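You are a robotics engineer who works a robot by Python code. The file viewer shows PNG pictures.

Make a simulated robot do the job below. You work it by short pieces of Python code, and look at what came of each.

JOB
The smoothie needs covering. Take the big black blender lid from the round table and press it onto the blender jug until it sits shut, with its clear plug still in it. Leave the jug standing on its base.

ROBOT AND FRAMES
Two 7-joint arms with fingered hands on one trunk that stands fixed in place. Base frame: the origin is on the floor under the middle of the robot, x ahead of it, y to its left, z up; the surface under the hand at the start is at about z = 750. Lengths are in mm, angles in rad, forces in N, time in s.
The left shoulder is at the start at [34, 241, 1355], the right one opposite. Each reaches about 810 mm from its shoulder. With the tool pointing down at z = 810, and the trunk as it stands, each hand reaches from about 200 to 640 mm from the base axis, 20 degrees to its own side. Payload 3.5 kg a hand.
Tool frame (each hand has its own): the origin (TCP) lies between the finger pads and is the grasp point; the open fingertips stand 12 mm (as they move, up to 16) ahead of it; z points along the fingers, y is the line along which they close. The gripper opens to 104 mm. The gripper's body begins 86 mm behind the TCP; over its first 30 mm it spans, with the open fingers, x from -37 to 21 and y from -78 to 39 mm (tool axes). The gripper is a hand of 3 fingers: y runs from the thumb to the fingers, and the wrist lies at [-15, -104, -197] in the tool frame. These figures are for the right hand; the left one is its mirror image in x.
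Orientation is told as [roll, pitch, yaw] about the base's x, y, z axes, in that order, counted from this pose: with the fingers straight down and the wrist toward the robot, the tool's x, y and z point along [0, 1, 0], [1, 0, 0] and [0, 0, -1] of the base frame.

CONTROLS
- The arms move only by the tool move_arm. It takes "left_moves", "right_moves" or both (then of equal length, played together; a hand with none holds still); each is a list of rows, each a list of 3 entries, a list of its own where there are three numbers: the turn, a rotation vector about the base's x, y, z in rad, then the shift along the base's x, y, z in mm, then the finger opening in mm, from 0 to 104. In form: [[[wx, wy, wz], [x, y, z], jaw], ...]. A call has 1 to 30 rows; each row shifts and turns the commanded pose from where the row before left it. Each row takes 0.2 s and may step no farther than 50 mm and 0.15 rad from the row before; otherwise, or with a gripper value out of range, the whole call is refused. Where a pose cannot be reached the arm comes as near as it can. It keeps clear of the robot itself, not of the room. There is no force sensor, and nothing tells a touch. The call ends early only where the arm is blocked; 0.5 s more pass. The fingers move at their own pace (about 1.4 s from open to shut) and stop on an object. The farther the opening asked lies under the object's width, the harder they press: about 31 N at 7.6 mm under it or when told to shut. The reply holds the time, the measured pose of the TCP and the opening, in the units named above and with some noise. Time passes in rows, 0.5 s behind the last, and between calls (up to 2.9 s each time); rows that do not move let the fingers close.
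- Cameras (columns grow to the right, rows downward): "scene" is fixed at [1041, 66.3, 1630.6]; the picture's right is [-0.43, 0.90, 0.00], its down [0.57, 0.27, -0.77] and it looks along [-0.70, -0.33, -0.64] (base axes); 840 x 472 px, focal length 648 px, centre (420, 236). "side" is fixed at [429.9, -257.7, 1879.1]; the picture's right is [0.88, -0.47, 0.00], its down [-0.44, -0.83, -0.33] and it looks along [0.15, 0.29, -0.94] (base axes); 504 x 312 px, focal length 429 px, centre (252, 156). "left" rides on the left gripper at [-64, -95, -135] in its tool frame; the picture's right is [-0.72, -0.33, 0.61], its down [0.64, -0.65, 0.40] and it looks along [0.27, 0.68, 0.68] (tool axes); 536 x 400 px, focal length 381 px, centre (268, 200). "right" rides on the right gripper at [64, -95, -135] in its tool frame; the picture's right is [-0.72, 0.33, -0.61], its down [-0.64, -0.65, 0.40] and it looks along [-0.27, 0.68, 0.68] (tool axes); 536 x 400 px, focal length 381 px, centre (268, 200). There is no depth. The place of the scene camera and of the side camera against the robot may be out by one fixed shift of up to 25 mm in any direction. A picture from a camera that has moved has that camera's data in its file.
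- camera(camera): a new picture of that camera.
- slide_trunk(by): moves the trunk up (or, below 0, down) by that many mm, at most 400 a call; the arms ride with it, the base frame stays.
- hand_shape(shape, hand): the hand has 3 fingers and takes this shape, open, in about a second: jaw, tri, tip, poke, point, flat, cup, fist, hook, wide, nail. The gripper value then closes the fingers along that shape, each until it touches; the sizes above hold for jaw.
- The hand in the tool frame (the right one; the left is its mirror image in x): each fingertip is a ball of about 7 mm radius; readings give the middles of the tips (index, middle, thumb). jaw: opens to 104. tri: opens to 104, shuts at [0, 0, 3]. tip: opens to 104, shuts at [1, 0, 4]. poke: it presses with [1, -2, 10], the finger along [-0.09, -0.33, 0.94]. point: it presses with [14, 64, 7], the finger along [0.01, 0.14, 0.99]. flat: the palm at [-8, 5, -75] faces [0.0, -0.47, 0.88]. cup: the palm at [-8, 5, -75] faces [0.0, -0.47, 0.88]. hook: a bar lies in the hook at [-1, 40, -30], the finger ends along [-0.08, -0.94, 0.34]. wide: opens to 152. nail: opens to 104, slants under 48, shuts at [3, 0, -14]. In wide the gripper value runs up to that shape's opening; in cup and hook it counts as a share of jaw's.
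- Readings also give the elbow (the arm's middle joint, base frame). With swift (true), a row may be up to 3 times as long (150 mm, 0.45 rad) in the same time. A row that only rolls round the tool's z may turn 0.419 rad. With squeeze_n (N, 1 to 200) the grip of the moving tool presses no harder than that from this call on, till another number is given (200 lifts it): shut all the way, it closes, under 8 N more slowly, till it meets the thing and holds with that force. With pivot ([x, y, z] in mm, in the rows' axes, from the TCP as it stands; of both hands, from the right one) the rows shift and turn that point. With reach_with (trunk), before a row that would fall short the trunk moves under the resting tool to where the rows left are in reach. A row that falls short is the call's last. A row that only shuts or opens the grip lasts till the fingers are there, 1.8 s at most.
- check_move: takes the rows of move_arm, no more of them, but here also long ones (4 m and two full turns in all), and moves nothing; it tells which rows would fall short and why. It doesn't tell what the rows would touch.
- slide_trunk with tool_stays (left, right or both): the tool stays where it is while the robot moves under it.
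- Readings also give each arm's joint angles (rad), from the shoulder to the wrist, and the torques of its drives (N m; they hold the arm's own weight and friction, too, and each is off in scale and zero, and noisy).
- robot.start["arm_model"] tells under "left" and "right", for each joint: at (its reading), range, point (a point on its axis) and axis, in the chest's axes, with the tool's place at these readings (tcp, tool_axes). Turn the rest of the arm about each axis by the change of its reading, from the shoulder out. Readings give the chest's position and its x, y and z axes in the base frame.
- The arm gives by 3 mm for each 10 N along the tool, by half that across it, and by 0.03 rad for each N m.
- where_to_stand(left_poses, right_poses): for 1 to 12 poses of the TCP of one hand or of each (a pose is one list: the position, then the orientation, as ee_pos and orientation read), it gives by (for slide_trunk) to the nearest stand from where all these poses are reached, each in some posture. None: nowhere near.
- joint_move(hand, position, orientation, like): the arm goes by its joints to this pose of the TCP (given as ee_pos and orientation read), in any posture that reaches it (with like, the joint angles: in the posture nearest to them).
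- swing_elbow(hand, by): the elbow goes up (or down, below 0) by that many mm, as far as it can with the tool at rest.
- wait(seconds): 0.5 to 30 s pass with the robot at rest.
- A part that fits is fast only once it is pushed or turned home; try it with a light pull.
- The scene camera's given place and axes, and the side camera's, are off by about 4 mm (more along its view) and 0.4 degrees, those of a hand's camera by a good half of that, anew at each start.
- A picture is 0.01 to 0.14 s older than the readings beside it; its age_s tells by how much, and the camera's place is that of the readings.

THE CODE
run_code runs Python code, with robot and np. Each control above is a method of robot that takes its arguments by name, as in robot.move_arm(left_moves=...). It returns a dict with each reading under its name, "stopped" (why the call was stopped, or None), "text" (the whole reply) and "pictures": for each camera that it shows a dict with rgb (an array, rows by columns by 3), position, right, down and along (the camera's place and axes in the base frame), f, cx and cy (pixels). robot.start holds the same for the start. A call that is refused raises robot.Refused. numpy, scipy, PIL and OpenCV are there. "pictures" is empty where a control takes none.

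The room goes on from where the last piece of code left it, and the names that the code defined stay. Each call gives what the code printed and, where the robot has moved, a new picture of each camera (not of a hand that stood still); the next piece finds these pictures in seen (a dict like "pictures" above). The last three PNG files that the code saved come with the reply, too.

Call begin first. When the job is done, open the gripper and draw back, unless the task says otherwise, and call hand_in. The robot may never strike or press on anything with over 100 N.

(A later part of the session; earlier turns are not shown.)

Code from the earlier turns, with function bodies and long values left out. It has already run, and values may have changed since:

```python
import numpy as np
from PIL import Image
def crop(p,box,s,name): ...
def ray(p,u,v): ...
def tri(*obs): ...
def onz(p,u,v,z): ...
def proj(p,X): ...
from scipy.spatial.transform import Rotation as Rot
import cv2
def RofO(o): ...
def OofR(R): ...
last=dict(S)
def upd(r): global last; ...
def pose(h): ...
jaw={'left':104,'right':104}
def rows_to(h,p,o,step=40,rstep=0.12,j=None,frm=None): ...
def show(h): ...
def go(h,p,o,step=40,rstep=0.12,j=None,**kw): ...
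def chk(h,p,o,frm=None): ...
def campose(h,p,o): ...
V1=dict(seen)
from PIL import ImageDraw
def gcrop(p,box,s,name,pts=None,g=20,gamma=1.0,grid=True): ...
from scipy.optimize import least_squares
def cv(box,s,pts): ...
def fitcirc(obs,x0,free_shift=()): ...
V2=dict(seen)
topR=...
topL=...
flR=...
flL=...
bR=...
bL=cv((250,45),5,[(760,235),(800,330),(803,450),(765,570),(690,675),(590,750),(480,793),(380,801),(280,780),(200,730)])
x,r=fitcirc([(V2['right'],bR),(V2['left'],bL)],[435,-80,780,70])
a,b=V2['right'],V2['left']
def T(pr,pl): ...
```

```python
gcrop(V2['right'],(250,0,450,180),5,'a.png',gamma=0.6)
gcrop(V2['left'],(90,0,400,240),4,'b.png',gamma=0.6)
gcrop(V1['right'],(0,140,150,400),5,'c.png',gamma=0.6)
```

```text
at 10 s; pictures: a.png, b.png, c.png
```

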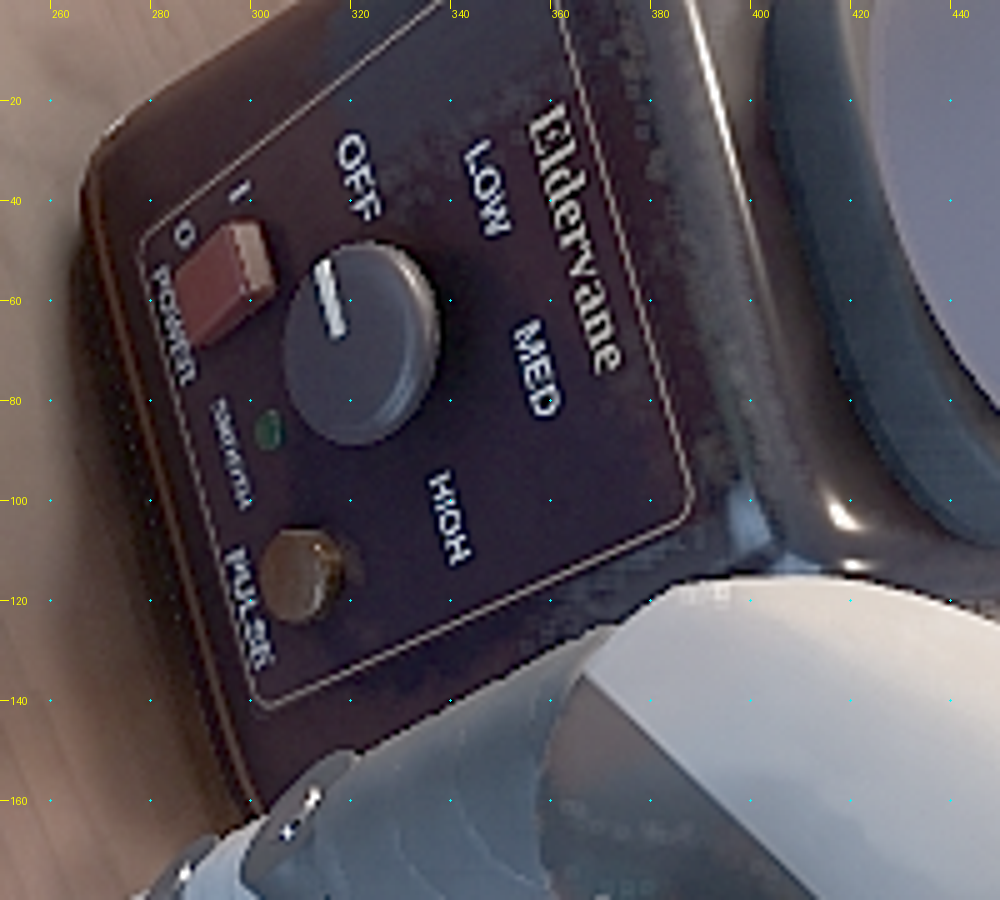

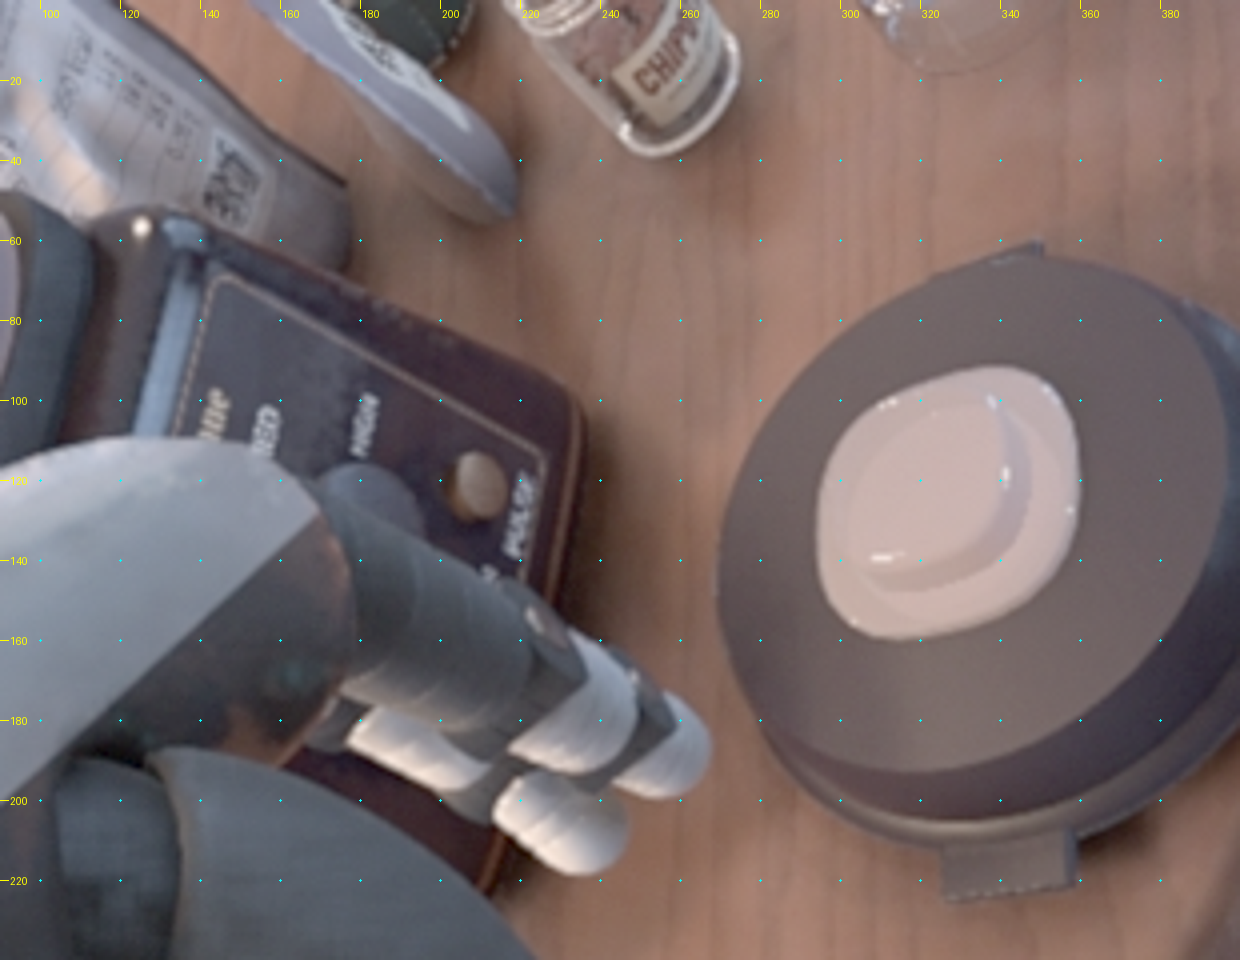

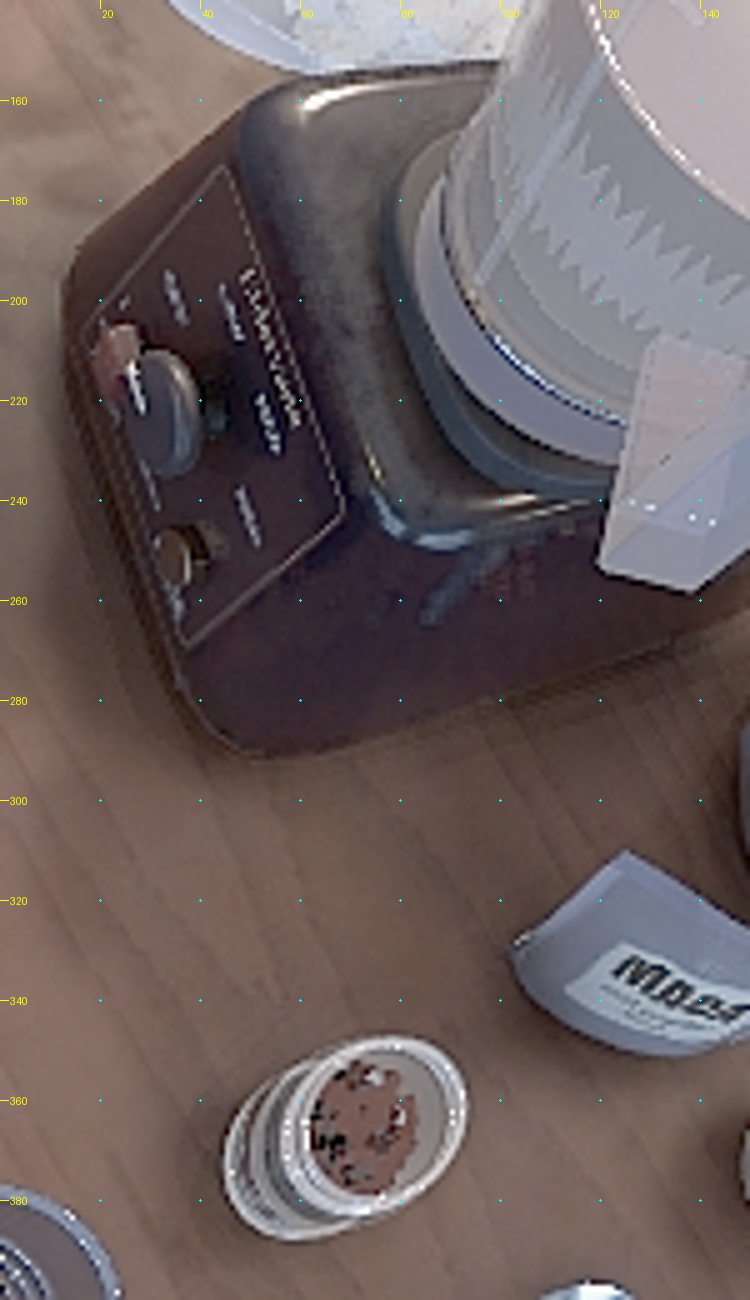

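```python
a,b,c=V2['right'],V2['left'],V1['right']
print('pulse',tri((a,250+297/5,577/5),(b,90+482/4,485/4),(c,175/5,140+557/5)))
print('dial',tri((a,250+355/5,345/5),(c,158/5,140+415/5)))
print('panel corner low',tri((a,250+265/5,708/5),(b,90+547/4,455/4),(c,188/5,140+647/5)))
print('panel corner up',tri((a,250+693/5,512/5),(b,90+213/4,270/4),(c,343/5,140+512/5)))
print('spout',tri((V1['left'],297.5,132),(V1['right'],200,52.5)))
print('glass base',onz(b,90+985/4,20/4,750), onz(a,245,322,750))
r=upd(robot.hand_shape(shape='wide',hand='right'));jaw['right']=152
print(r['text'])
```

```text
pulse (array([ 570.5, -112.6,  806. ]), [0.6, 0.7, 0.8])
dial (array([573. , -80.3, 844.9]), [0.3, 0.3])
panel corner low (array([ 568.7, -134.5,  780.9]), [0.6, 1.5, 1.0])
panel corner up (array([ 586.6, -136.8,  892.8]), [0.7, 0.4, 0.4])
spout (array([ 721.2,  -39.8, 1158.9]), [3.6, 3.6])
glass base [ 431.1 -259.   750. ] [ 438.4 -284.3  750. ]
t: 10.5
left_ee_pos: [388.9, 87.9, 949.3]
left_orientation: [-0.002, 0.195, -1.001]
left_width: 103.7
left_shape: jaw
left_fingertips: [[-5.8, 57.9, 3.1], [10.7, 58.7, 3.5], [-0.1, -58.3, 1.8]]
left_joint angles: [0.73, 0.583, -1.117, 1.852, 0.836, -1.203, 0.072]
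left_joint torques: [12.12, 1.17, 5.85, 4.96, 0.04, 0.45, 0.05]
left_elbow: [212.5, 385.3, 1156.3]
right_ee_pos: [381.6, -198.7, 959.5]
right_orientation: [-0.002, 0.351, 0.502]
right_width: 150.9
right_shape: wide
right_fingertips: [[5.8, 82.5, -13.9], [-10.9, 81.5, -11.5], [0.8, -82.6, -14.3]]
right_joint angles: [0.801, 0.848, -1.168, 1.962, -2.279, 1.288, -2.608]
right_joint torques: [9.35, 3.09, 5.76, 2.27, -0.07, -0.3, 0.02]
right_elbow: [191.7, -449.0, 1203.7]
trunk travel left (down, up): [-450.0, 304.0]
chest position: [15.0, -0.3, 1356.1]
chest axes: [[0.9992, 0.0, -0.0389], [0.0, 1.0, 0.0], [0.0389, 0.0, 0.9992]]
at 10 s; pictures: scene, right, side
```

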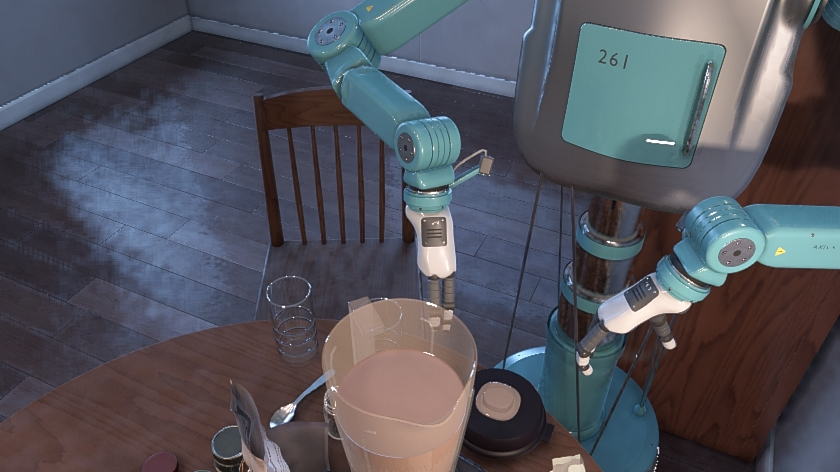

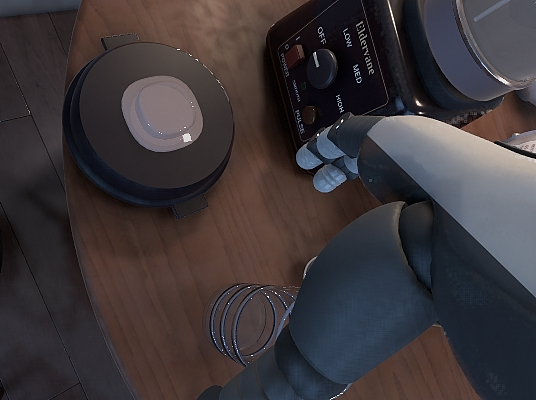

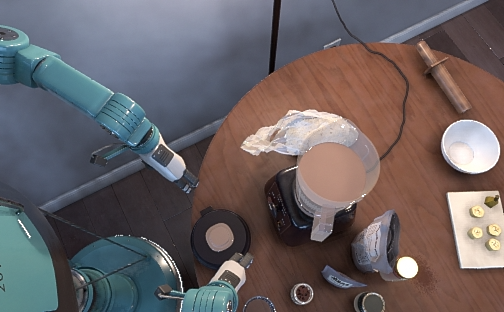

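```python
def aim(h,cam,target,pix,roll=0,o0=(0.0,-1.0)):
    def f(x):
        c=campose(h,(0,0,0),(roll,x[0],x[1]));c['position']=np.array(cam,float)
        return proj(c,target)-np.array(pix)
    x=least_squares(f,o0).x
    o=np.array([roll,x[0],x[1]]);c=campose(h,(0,0,0),o)
    return np.array(cam)-c['position'],o
for cam in [(480,300,900),(430,280,900),(400,260,880)]:
    p,o=aim('left',cam,(428,-71,790),(390,120),o0=(-0.3,-1.5));print(p,np.round(o,2).tolist());chk('left',p,o)
print('---')
G=np.array([428,-71,770.])
rows=rows_to('right',(428,-71,860),(0,0,-0.5))
rows+=rows_to('right',G,(0,0,-0.5),frm=(np.array([428,-71,860.]),RofO((0,0,-0.5))))
print(robot.check_move(right_moves=rows)['text'])
print(robot.where_to_stand(right_poses=[[428,-71,770,0,0,-0.5],[450,-100,1230,0,0,0],[676,-110,1230,0,0,0.5],[676,-110,1140,0,0,0.5]])['text'])
```

```text
[537.  145.8 834.3] [0.0, -0.55, -1.62]
left hand would fall short: row 6, 7, 8 (row 6: the arm is stretched; short by 5.0 mm and 0.017 rad; the last pose is in reach with the trunk moved by -200.0 mm; with reach_with the robot looks for a place from which the rows are in reach)
left fingertips at the last pose, as now bent (base frame): [[528.0, 96.0, 861.0], [545.0, 94.0, 860.0], [538.0, 196.0, 801.0]]
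[507.  136.  831.6] [0.0, -0.53, -1.48]
left hand would fall short: row 7, 8 (row 7: the arm is stretched; short by 6.0 mm and 0.035 rad; the last pose is in reach with the trunk moved by -150.0 mm; with reach_with the robot looks for a place from which the rows are in reach)
left fingertips at the last pose, as now bent (base frame): [[505.0, 85.0, 857.0], [522.0, 85.0, 857.0], [502.0, 187.0, 799.0]]
[489.9 120.9 817.6] [0.0, -0.57, -1.39]
left hand would fall short: row 8 (row 8: the arm is stretched; short by 19.0 mm and 0.087 rad; the last pose is in reach with the trunk moved by -100.0 mm; with reach_with the robot looks for a place from which the rows are in reach)
left fingertips at the last pose, as now bent (base frame): [[492.0, 71.0, 845.0], [509.0, 73.0, 845.0], [480.0, 170.0, 783.0]]
---
every row is in reach
right fingertips at the last pose, as now bent (base frame): [[502.0, -105.0, 784.0], [493.0, -119.0, 782.0], [355.0, -31.0, 785.0]]
by: None
at 10 s; pictures: scene, side
```

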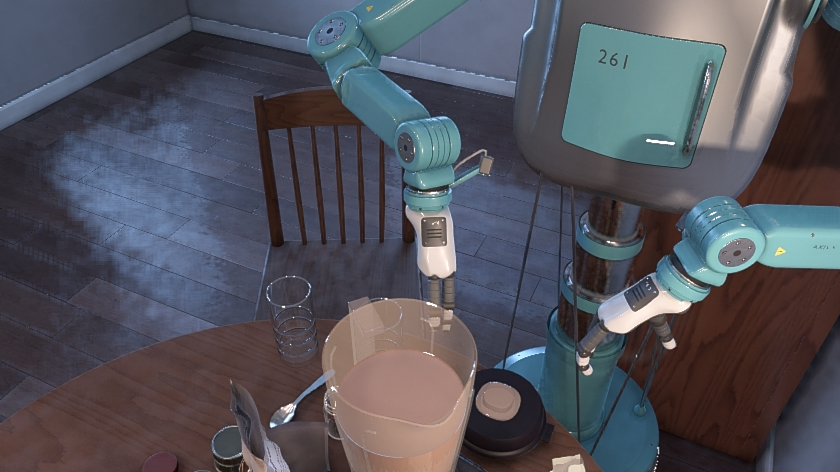

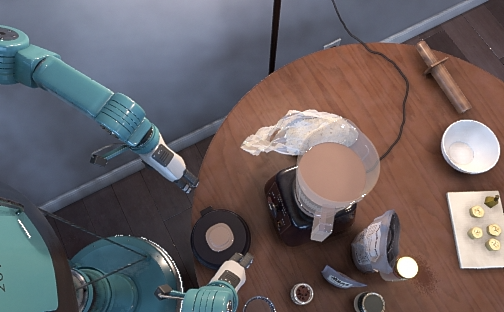

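```python
for ps in [[428,-71,770,0,0,-0.5],[450,-100,1230,0,0,0],[676,-110,1230,0,0,0.5],[676,-110,1140,0,0,0.5],[676,-110,1230,0,0,0.25],[676,-110,1140,0,0,0.25],[676,-110,1230,0,0,0],[676,-110,1140,0,0,0]]:
    print(ps,robot.where_to_stand(right_poses=[ps])['text'])
def chkpath(h,wps,frm=None):
    rows=[];f=pose(h) if frm is None else frm
    for p,o in wps:
        Rb=RofO(o);w=Rot.from_matrix(Rb@f[1].T).as_rotvec();d=np.array(p,float)-f[0]
        rows.append([w.tolist(),d.tolist(),float(jaw[h])]);f=(np.array(p,float),Rb)
    print(robot.check_move(**{h+'_moves':rows})['text'])
for yw in (0.5,0.25,0):
    chkpath('right',[((428,-71,860),(0,0,-0.5)),((428,-71,770),(0,0,-0.5)),((428,-90,1230),(0,0,0)),((676,-110,1230),(0,0,yw)),((676,-110,1140),(0,0,yw))])
```

```text
[428, -71, 770, 0, 0, -0.5] by: -100.0
[450, -100, 1230, 0, 0, 0] by: 0.0
[676, -110, 1230, 0, 0, 0.5] by: None
[676, -110, 1140, 0, 0, 0.5] by: -100.0
[676, -110, 1230, 0, 0, 0.25] by: None
[676, -110, 1140, 0, 0, 0.25] by: -100.0
[676, -110, 1230, 0, 0, 0] by: None
[676, -110, 1140, 0, 0, 0] by: -100.0
right hand would fall short: row 4, 5 (row 4: joint 7 at its end (1 is at the shoulder); short by 15.0 mm and 0.035 rad; another posture of the arm reaches the last pose; with reach_with the robot looks for a place from which the rows are in reach)
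right fingertips at the last pose, as now bent (base frame): [[744.0, -65.0, 1154.0], [751.0, -81.0, 1152.0], [601.0, -149.0, 1155.0]]
every row is in reach
right fingertips at the last pose, as now bent (base frame): [[753.0, -84.0, 1154.0], [756.0, -100.0, 1152.0], [594.0, -130.0, 1155.0]]
every row is in reach
right fingertips at the last pose, as now bent (base frame): [[757.0, -104.0, 1154.0], [756.0, -121.0, 1152.0], [592.0, -109.0, 1155.0]]
at 10 s; pictures: scene, side
```

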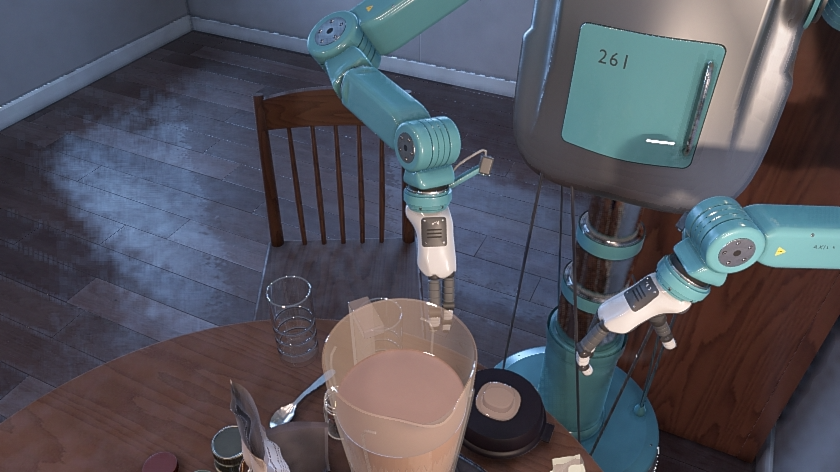

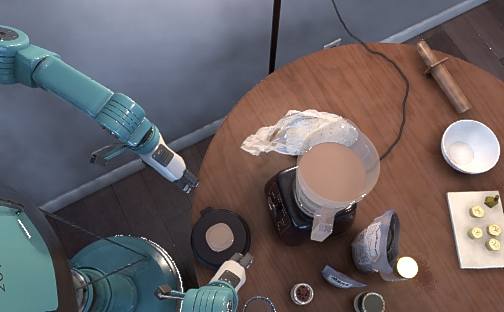

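```python
p,o=aim('left',(420,320,970),(428,-71,800),(390,120),o0=(-0.3,-1.5));print(p,np.round(o,2).tolist());chk('left',p,o)
go('left',(430,190,950),(0,0,-1.2))
go('left',p,o)
chkpath('right',[((428,-71,900),(0,0,-0.6)),((428,-71,770),(0,0,-0.6))])
go('right',(410,-110,930),(0,0,-0.2))
go('right',(428,-71,830),(0,0,-0.6))
```

```text
[500.3 186.4 886. ] [0.0, -0.42, -1.45]
every row is in reach
left fingertips at the last pose, as now bent (base frame): [[500.0, 133.0, 906.0], [517.0, 134.0, 906.0], [493.0, 240.0, 859.0]]
left pos [429.7, 190.5, 948.5] ori [0.001, 0.001, -1.193] w 103.7 q [0.695, 0.848, -1.0, 1.684, 1.368, -0.909, -0.646] tau [12.57, 3.15, 6.49, 4.88, 0.24, 0.42, 0.13] elb [178.7, 454.7, 1190.3]
left pos [499.7, 187.7, 885.1] ori [0.005, -0.424, -1.463] w 103.7 q [0.874, 0.318, -0.761, 0.307, 1.988, -1.335, -2.032] tau [15.92, 1.32, 2.4, 3.55, 0.67, -0.21, 0.07] elb [265.7, 314.8, 1173.4]
every row is in reach
right fingertips at the last pose, as now bent (base frame): [[498.0, -113.0, 785.0], [489.0, -127.0, 784.0], [358.0, -25.0, 785.0]]
right pos [410.2, -110.7, 930.2] ori [0.003, -0.004, -0.202] w 152.0 q [1.007, 0.543, -1.688, 1.93, -2.864, 1.482, -1.361] tau [9.75, -0.28, 5.79, 2.1, -0.66, 0.1, 0.09] elb [254.3, -373.2, 1199.1]
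right pos [427.5, -69.7, 831.6] ori [-0.002, 0.001, -0.594] w 152.0 q [0.974, 0.152, -1.868, 1.326, -2.737, 1.438, -0.948] tau [11.05, -1.78, 4.62, 1.69, -0.61, 0.2, 0.02] elb [271.9, -258.0, 1169.6]
at 17 s; pictures: scene, right, left, side
```

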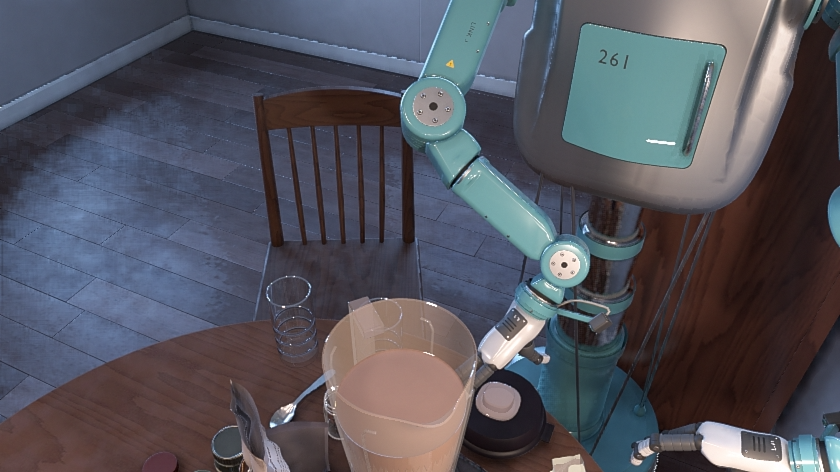

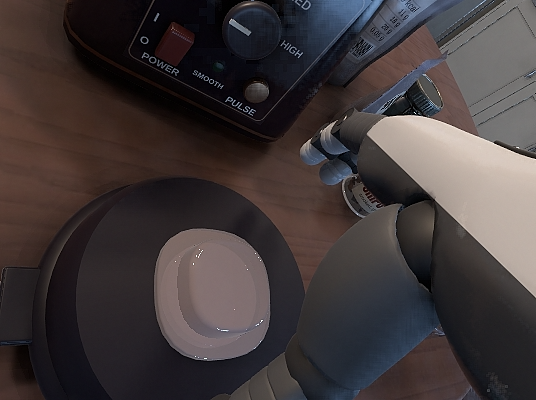

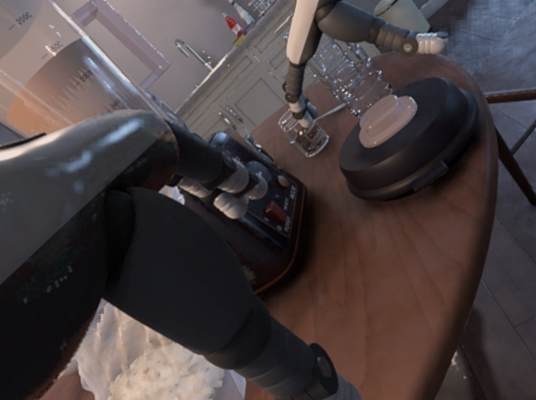

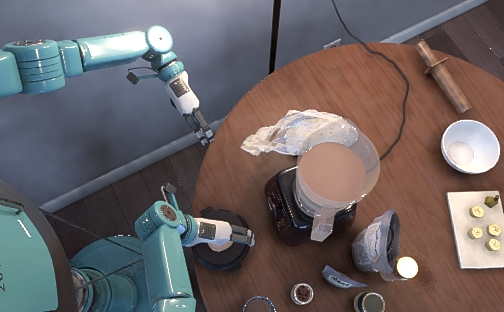

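```python
V3=dict(seen)
def circ(c,r,n=120,R=np.eye(3)):
    t=np.linspace(0,2*np.pi,n,endpoint=False);return np.array(c)+(R@np.stack([r*np.cos(t),r*np.sin(t),0*t])).T
def tips(h='right'):
    p,R=pose(h);return p+np.array(last[h+'_fingertips'])@R.T
L=[circ((428.2,-71,794.7),66.7),circ((428.2,-71,773.8),73.3),circ((428.2,-71,765),78.5),circ((428.2,-71,750),70),tips()]
gcrop(V3['left'],(270,0,500,220),5,'a.png',pts=L,gamma=0.6,grid=False)
gcrop(V3['left'],(270,0,500,220),5,'b.png',gamma=0.6,grid=False)
gcrop(V3['right'],(0,100,400,400),3,'c.png',pts=L,gamma=0.6,grid=False)
print(tips())
```

```text
[[ 499.1 -111.1  845.4]
 [ 490.5 -125.4  844.5]
 [ 359.1  -23.2  846.5]]
at 17 s; pictures: a.png, b.png, c.png
```

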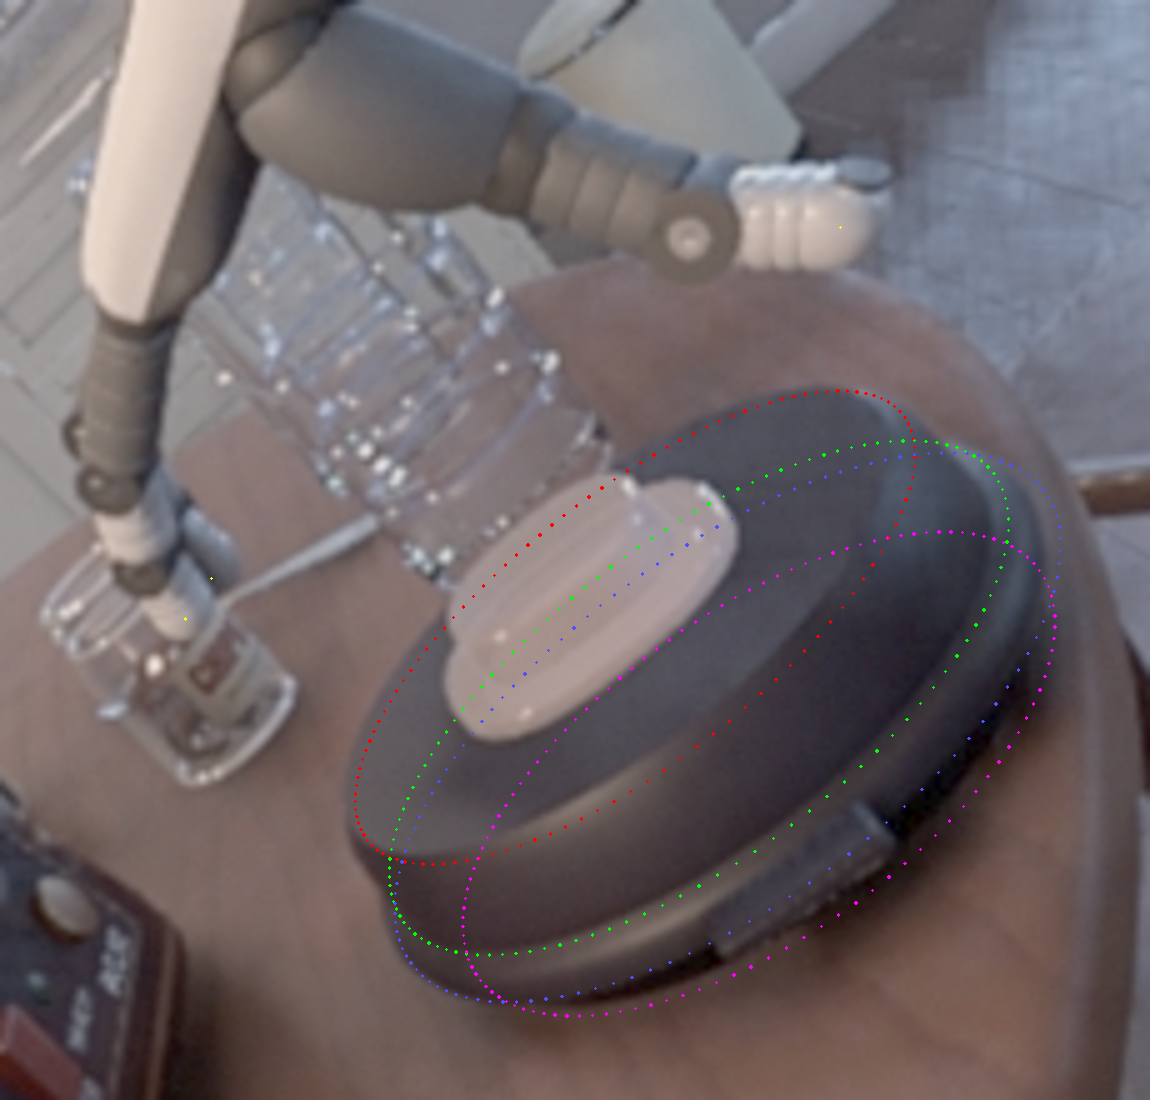

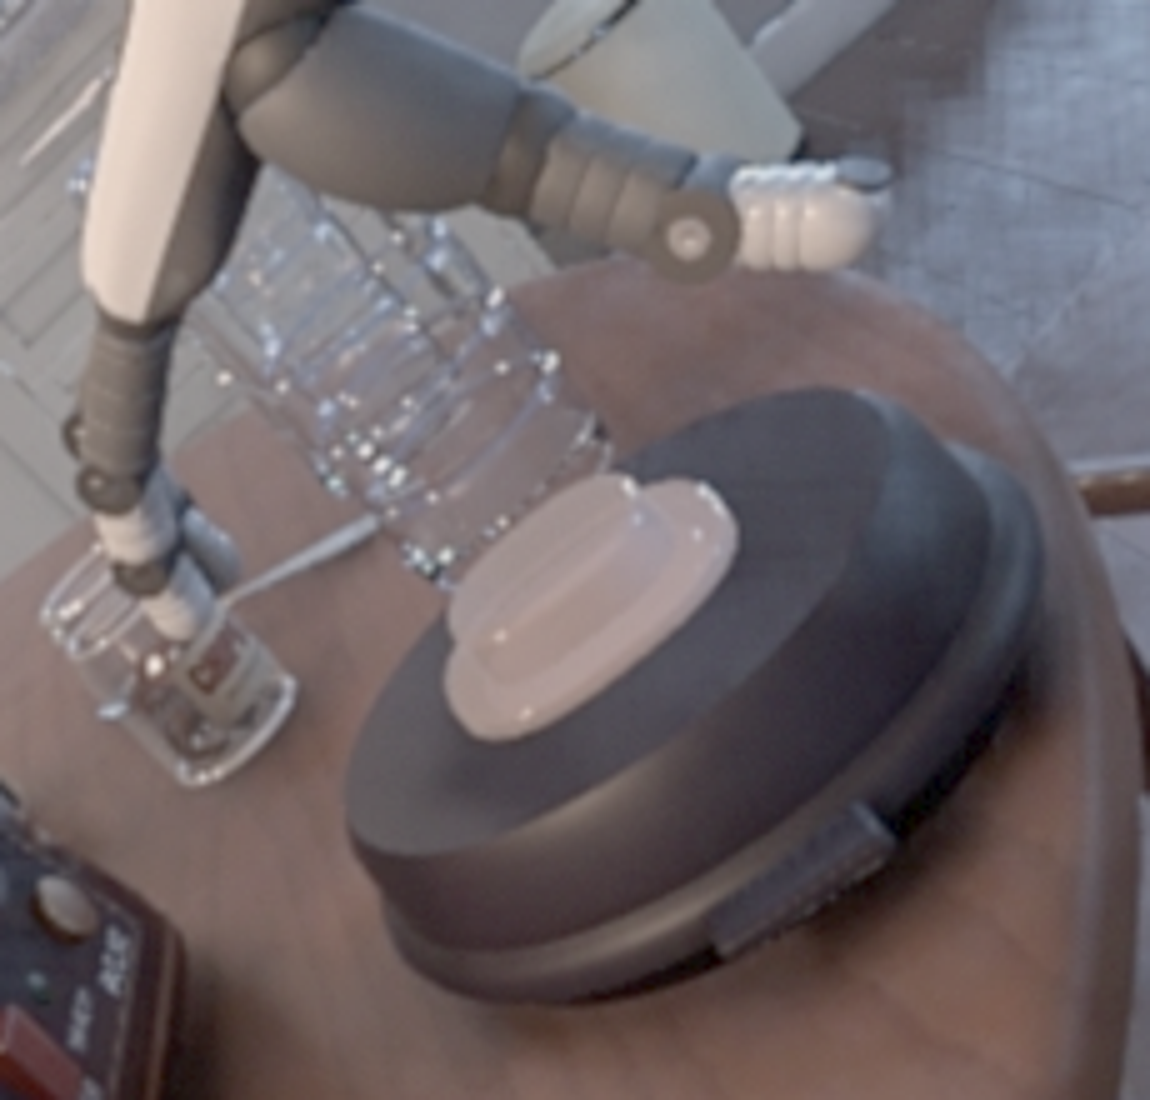

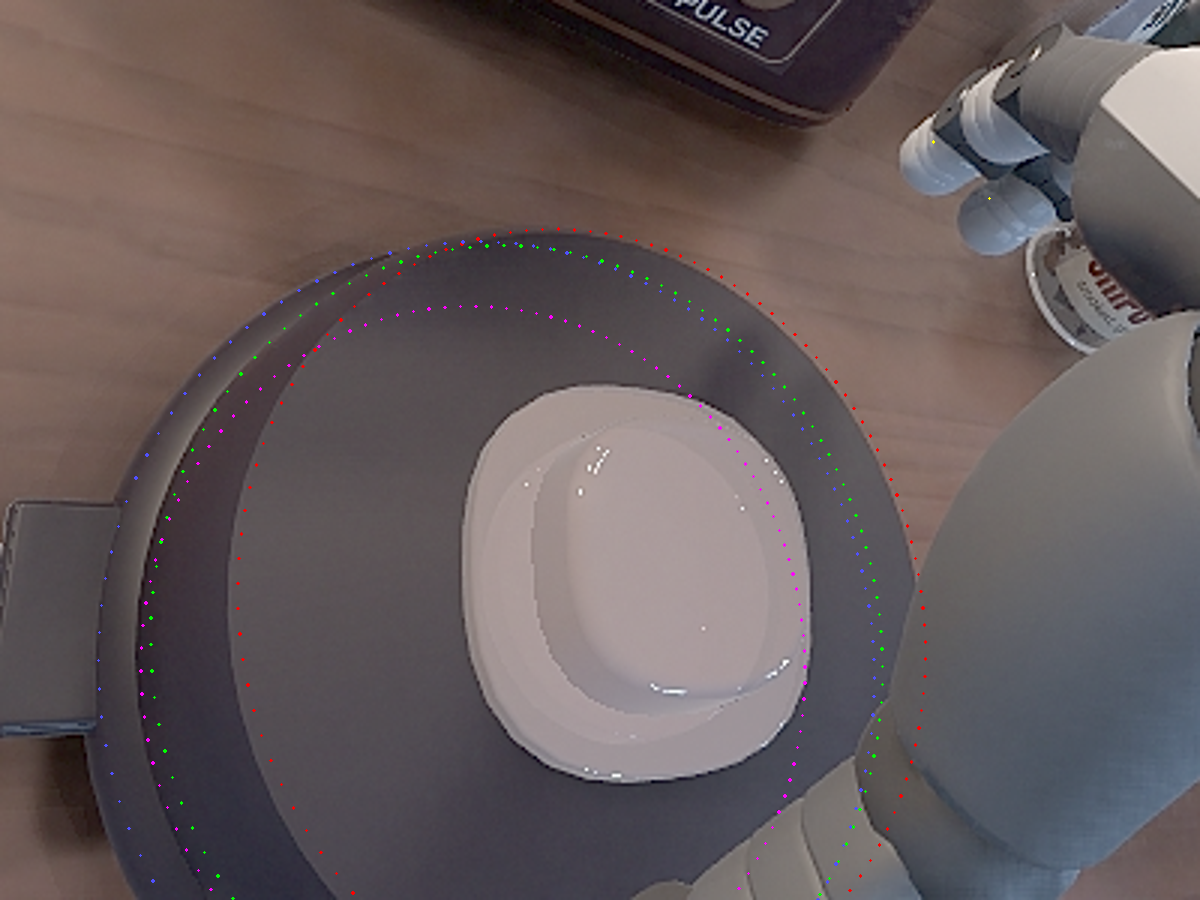

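```python
def rectify(p,origin,ax,ay,xr,yr,s,name,gamma=0.6,g=10,polys=None):
    xs=np.arange(xr[0],xr[1],1/s);ys=np.arange(yr[1],yr[0],-1/s)
    X,Y=np.meshgrid(xs,ys);Q=np.array(origin)+X[...,None]*np.array(ax)+Y[...,None]*np.array(ay)
    uv=proj(p,Q.reshape(-1,3)).reshape(*X.shape,2).astype(np.float32)-0.5
    a=(255*(p['rgb']/255.)**gamma).astype(np.uint8)
    im=Image.fromarray(cv2.remap(a,uv[...,0],uv[...,1],cv2.INTER_CUBIC));d=ImageDraw.Draw(im)
    if g:
      for x in range(int(np.ceil(xr[0]/g))*g,int(xr[1]),g):
        d.text(((x-xr[0])*s,0),str(x),fill=(255,255,0))
        for y in range(int(np.ceil(yr[0]/g))*g,int(yr[1]),g):
            px,py=(x-xr[0])*s,(yr[1]-y)*s;d.ellipse([px-1,py-1,px+1,py+1],fill=(0,255,255))
      for y in range(int(np.ceil(yr[0]/g))*g,int(yr[1]),g): d.text((0,(yr[1]-y)*s-5),str(y),fill=(255,255,0))
    if polys:
        for P_ in polys: d.line([((x-xr[0])*s,(yr[1]-y)*s) for x,y in P_],fill=(255,0,0))
    if name: im.save(name)
    return im
p,R=pose('right')
prof=[(-78.5,-5),(-73,4),(-66.7,25),(66.7,25),(73,4),(78.5,-5)]
rectify(V3['left'],p,-R[:,1],-R[:,2],(-110,110),(-30,110),5,'a.png',polys=[prof])
```

```text
at 17 s; pictures: a.png
```

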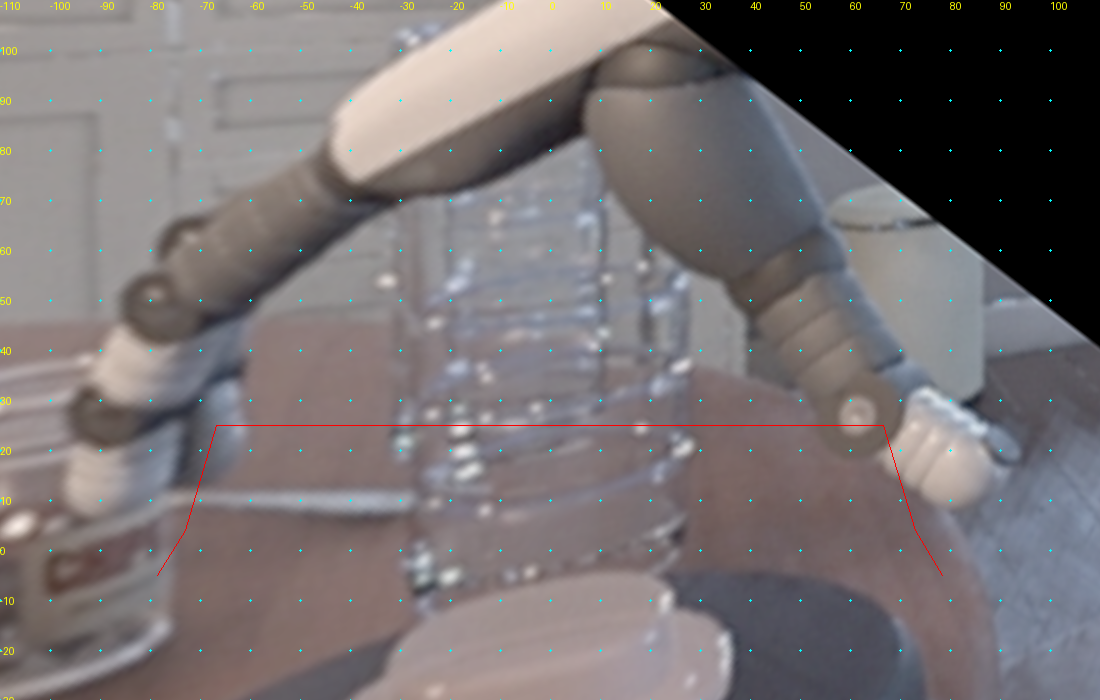

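```python
def setjaw(h,j,**kw):
    jaw[h]=j
    r=upd(robot.move_arm(**{h+'_moves':[[[0,0,0],[0,0,0],float(j)]]},**kw));return r
def snap(c): return robot.camera(camera=c)['pictures'][c]
ims=[]
for j in (142,132,120,104):
    setjaw('right',j);print(j,last['right_width'],last['right_fingertips'])
    pl=snap('left');p,R=pose('right')
    ims.append(rectify(pl,p,-R[:,1],-R[:,2],(-110,110),(-20,90),3.5,None,polys=[prof]))
W,H=ims[0].size
o=Image.new('RGB',(2*W,2*H))
for i,im in enumerate(ims): o.paste(im,((i%2)*W,(i//2)*H))
o.save('a.png')
```

```text
142 144.0 [[6.2, 73.4, -7.7], [-10.7, 75.5, -9.0], [0.0, -73.0, -6.9]]
132 130.7 [[7.1, 71.7, -4.9], [-11.3, 72.8, -3.7], [-0.2, -72.4, -5.3]]
120 118.5 [[4.9, 62.9, 0.1], [-10.7, 66.1, -0.2], [0.3, -63.5, -1.1]]
104 92.3 [[5.4, 47.1, 6.0], [-10.6, 56.8, 2.9], [0.4, -48.6, 3.3]]
at 22 s; pictures: scene, right, side, a.png
```

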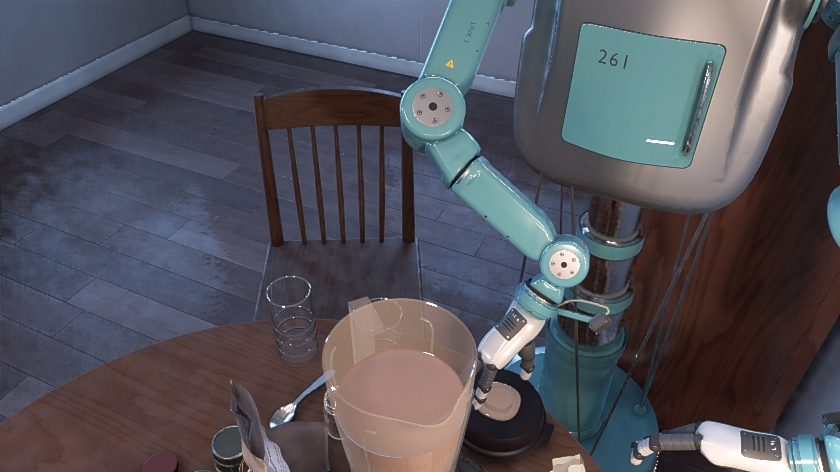

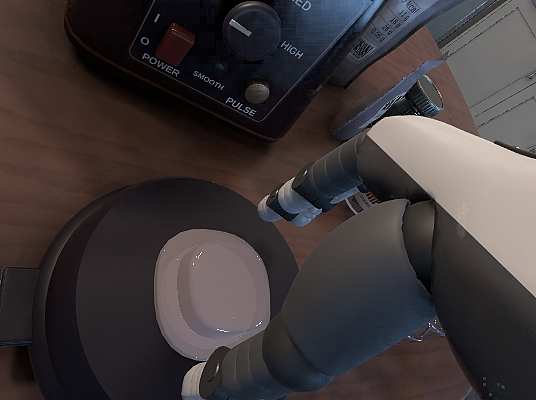

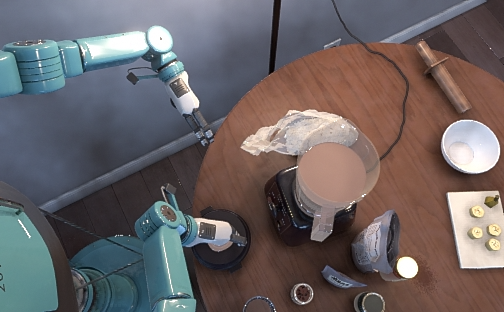

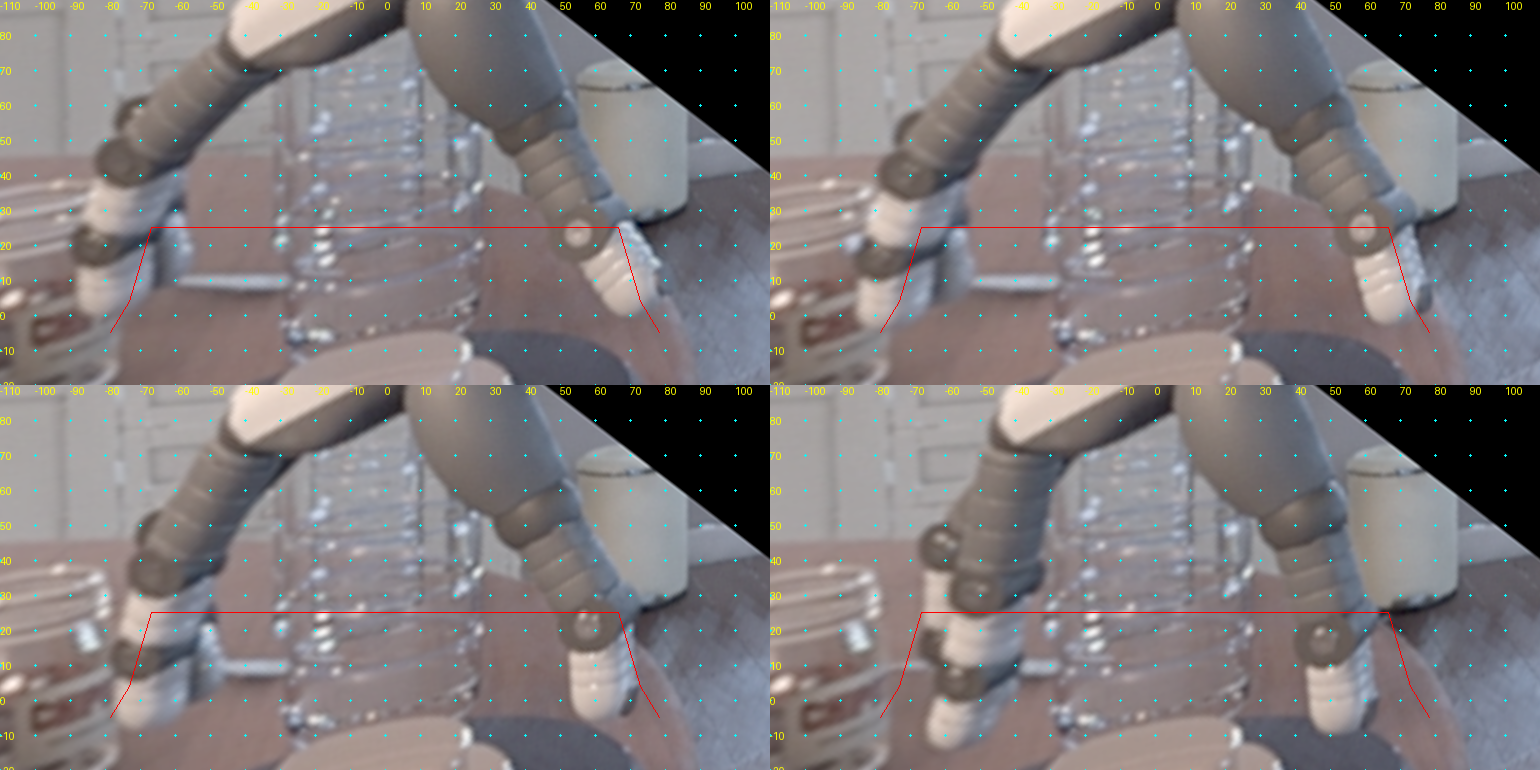

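```python
ims=[]
for p,z in [(V3['right'],811),(V2['right'],811),(V2['left'],811),(V3['right'],799),(V2['right'],799),(V2['left'],799)]:
    ims.append(rectify(p,(428,-71,z),(1,0,0),(0,1,0),(-42,42),(-42,42),5.5,None,gamma=1.2))
W,H=ims[0].size
o=Image.new('RGB',(3*W,2*H))
for i,im in enumerate(ims): o.paste(im,((i%3)*W,(i//3)*H))
o.save('a.png')
rectify(V3['left'],(428,-71,750),(-1,0,0),(0,0,1),(-100,100),(-30,90),6,'b.png')
print(V3['left']['position'])
```

```text
[419.1 321.7 970.3]
at 22 s; pictures: a.png, b.png
```

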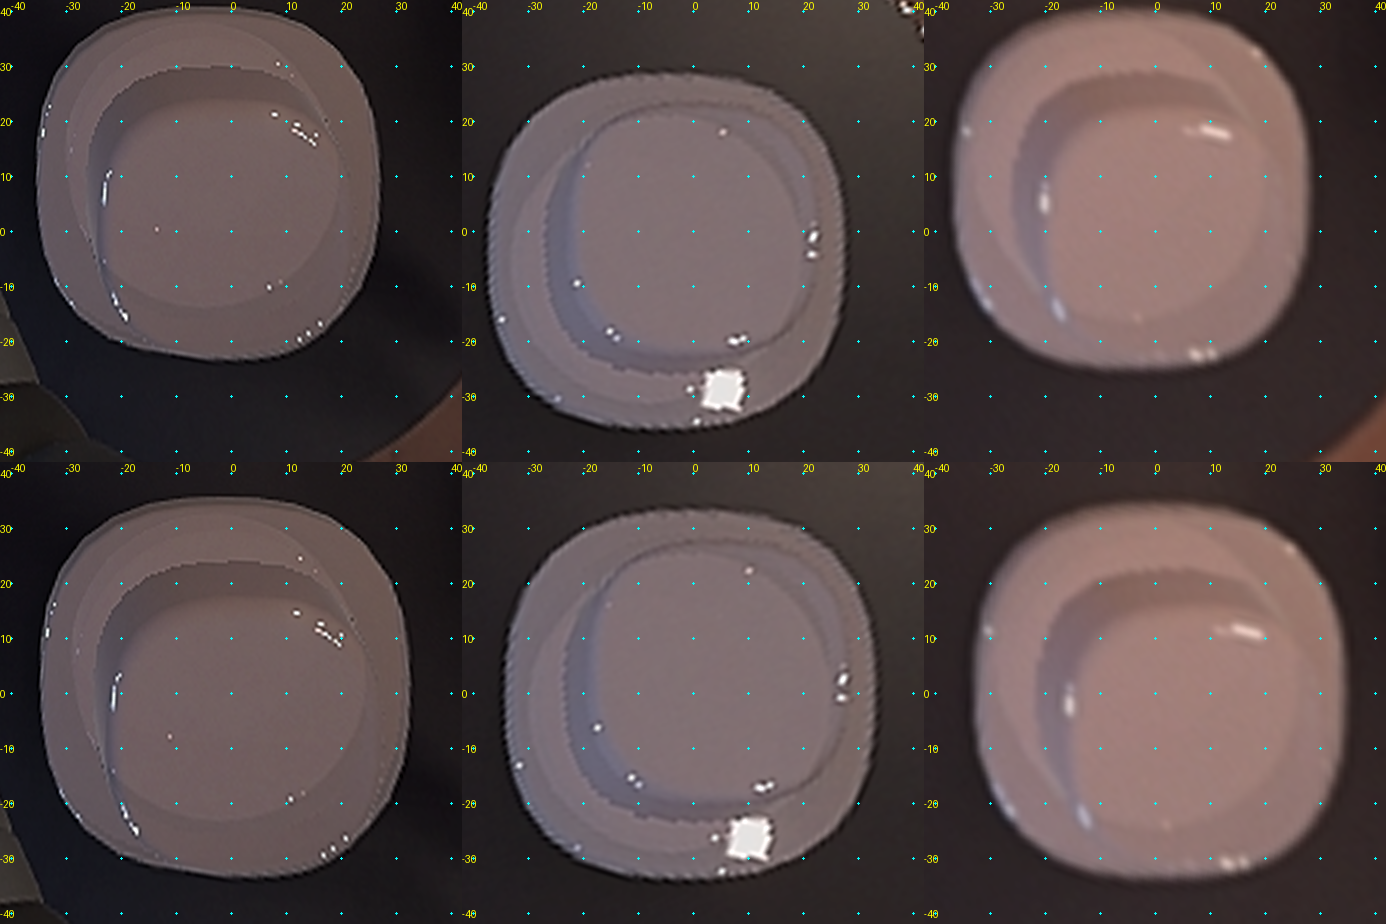

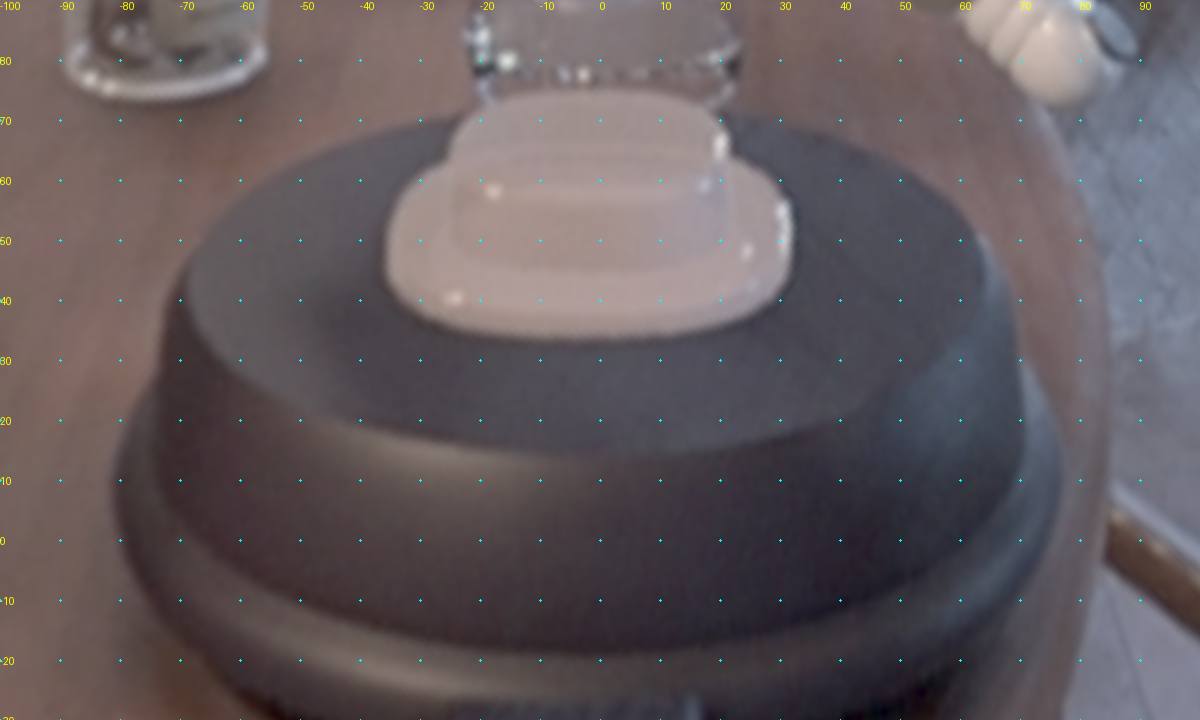

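```python
go('right',(428,-71,860),(0,0,-0.3))
upd(robot.hand_shape(shape='jaw',hand='right'));jaw['right']=104
go('right',(428,-70,855),(0,0,0))
for j in (60,45,38,60):
    setjaw('right',j);upd(robot.wait(seconds=0.8));print(j,last['right_width'],last['right_fingertips'])
    if j==45:
        pl=snap('left');p,R=pose('right')
        rectify(pl,p,-R[:,1],-R[:,2],(-60,60),(-60,60),7,'a.png')
show('right')
```

```text
right pos [428.2, -72.7, 857.9] ori [-0.004, 0.0, -0.301] w 103.4 q [1.114, 0.253, -1.997, 1.545, -2.751, 1.325, -1.058] tau [11.31, -1.6, 5.29, 0.92, -0.43, 0.15, 0.02] elb [291.0, -287.0, 1202.3]
right pos [427.9, -69.7, 854.5] ori [-0.006, -0.001, 0.004] w 103.0 q [1.168, 0.309, -2.084, 1.59, -2.833, 1.11, -1.213] tau [11.61, -0.32, 5.1, 0.73, -0.48, 0.1, 0.02] elb [297.8, -311.4, 1216.9]
60 59.4 [[5.9, 37.4, 3.9], [-11.2, 36.9, 3.8], [0.1, -37.5, 2.7]]
45 45.9 [[6.1, 28.7, 2.9], [-11.1, 30.1, 3.8], [0.1, -30.3, 3.6]]
38 36.9 [[6.2, 26.4, 3.3], [-10.6, 26.4, 4.0], [0.4, -26.9, 3.5]]
60 57.8 [[5.2, 36.9, 4.5], [-10.4, 37.4, 4.3], [0.3, -36.9, 3.7]]
right pos [427.8, -69.7, 854.4] ori [-0.006, -0.001, 0.002] w 57.8 q [1.168, 0.309, -2.082, 1.588, -2.833, 1.11, -1.211] tau [11.3, -0.6, 4.99, 1.02, -0.5, 0.14, 0.06] elb [293.8, -308.0, 1218.7]
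at 33 s; pictures: scene, right, side, a.png
```

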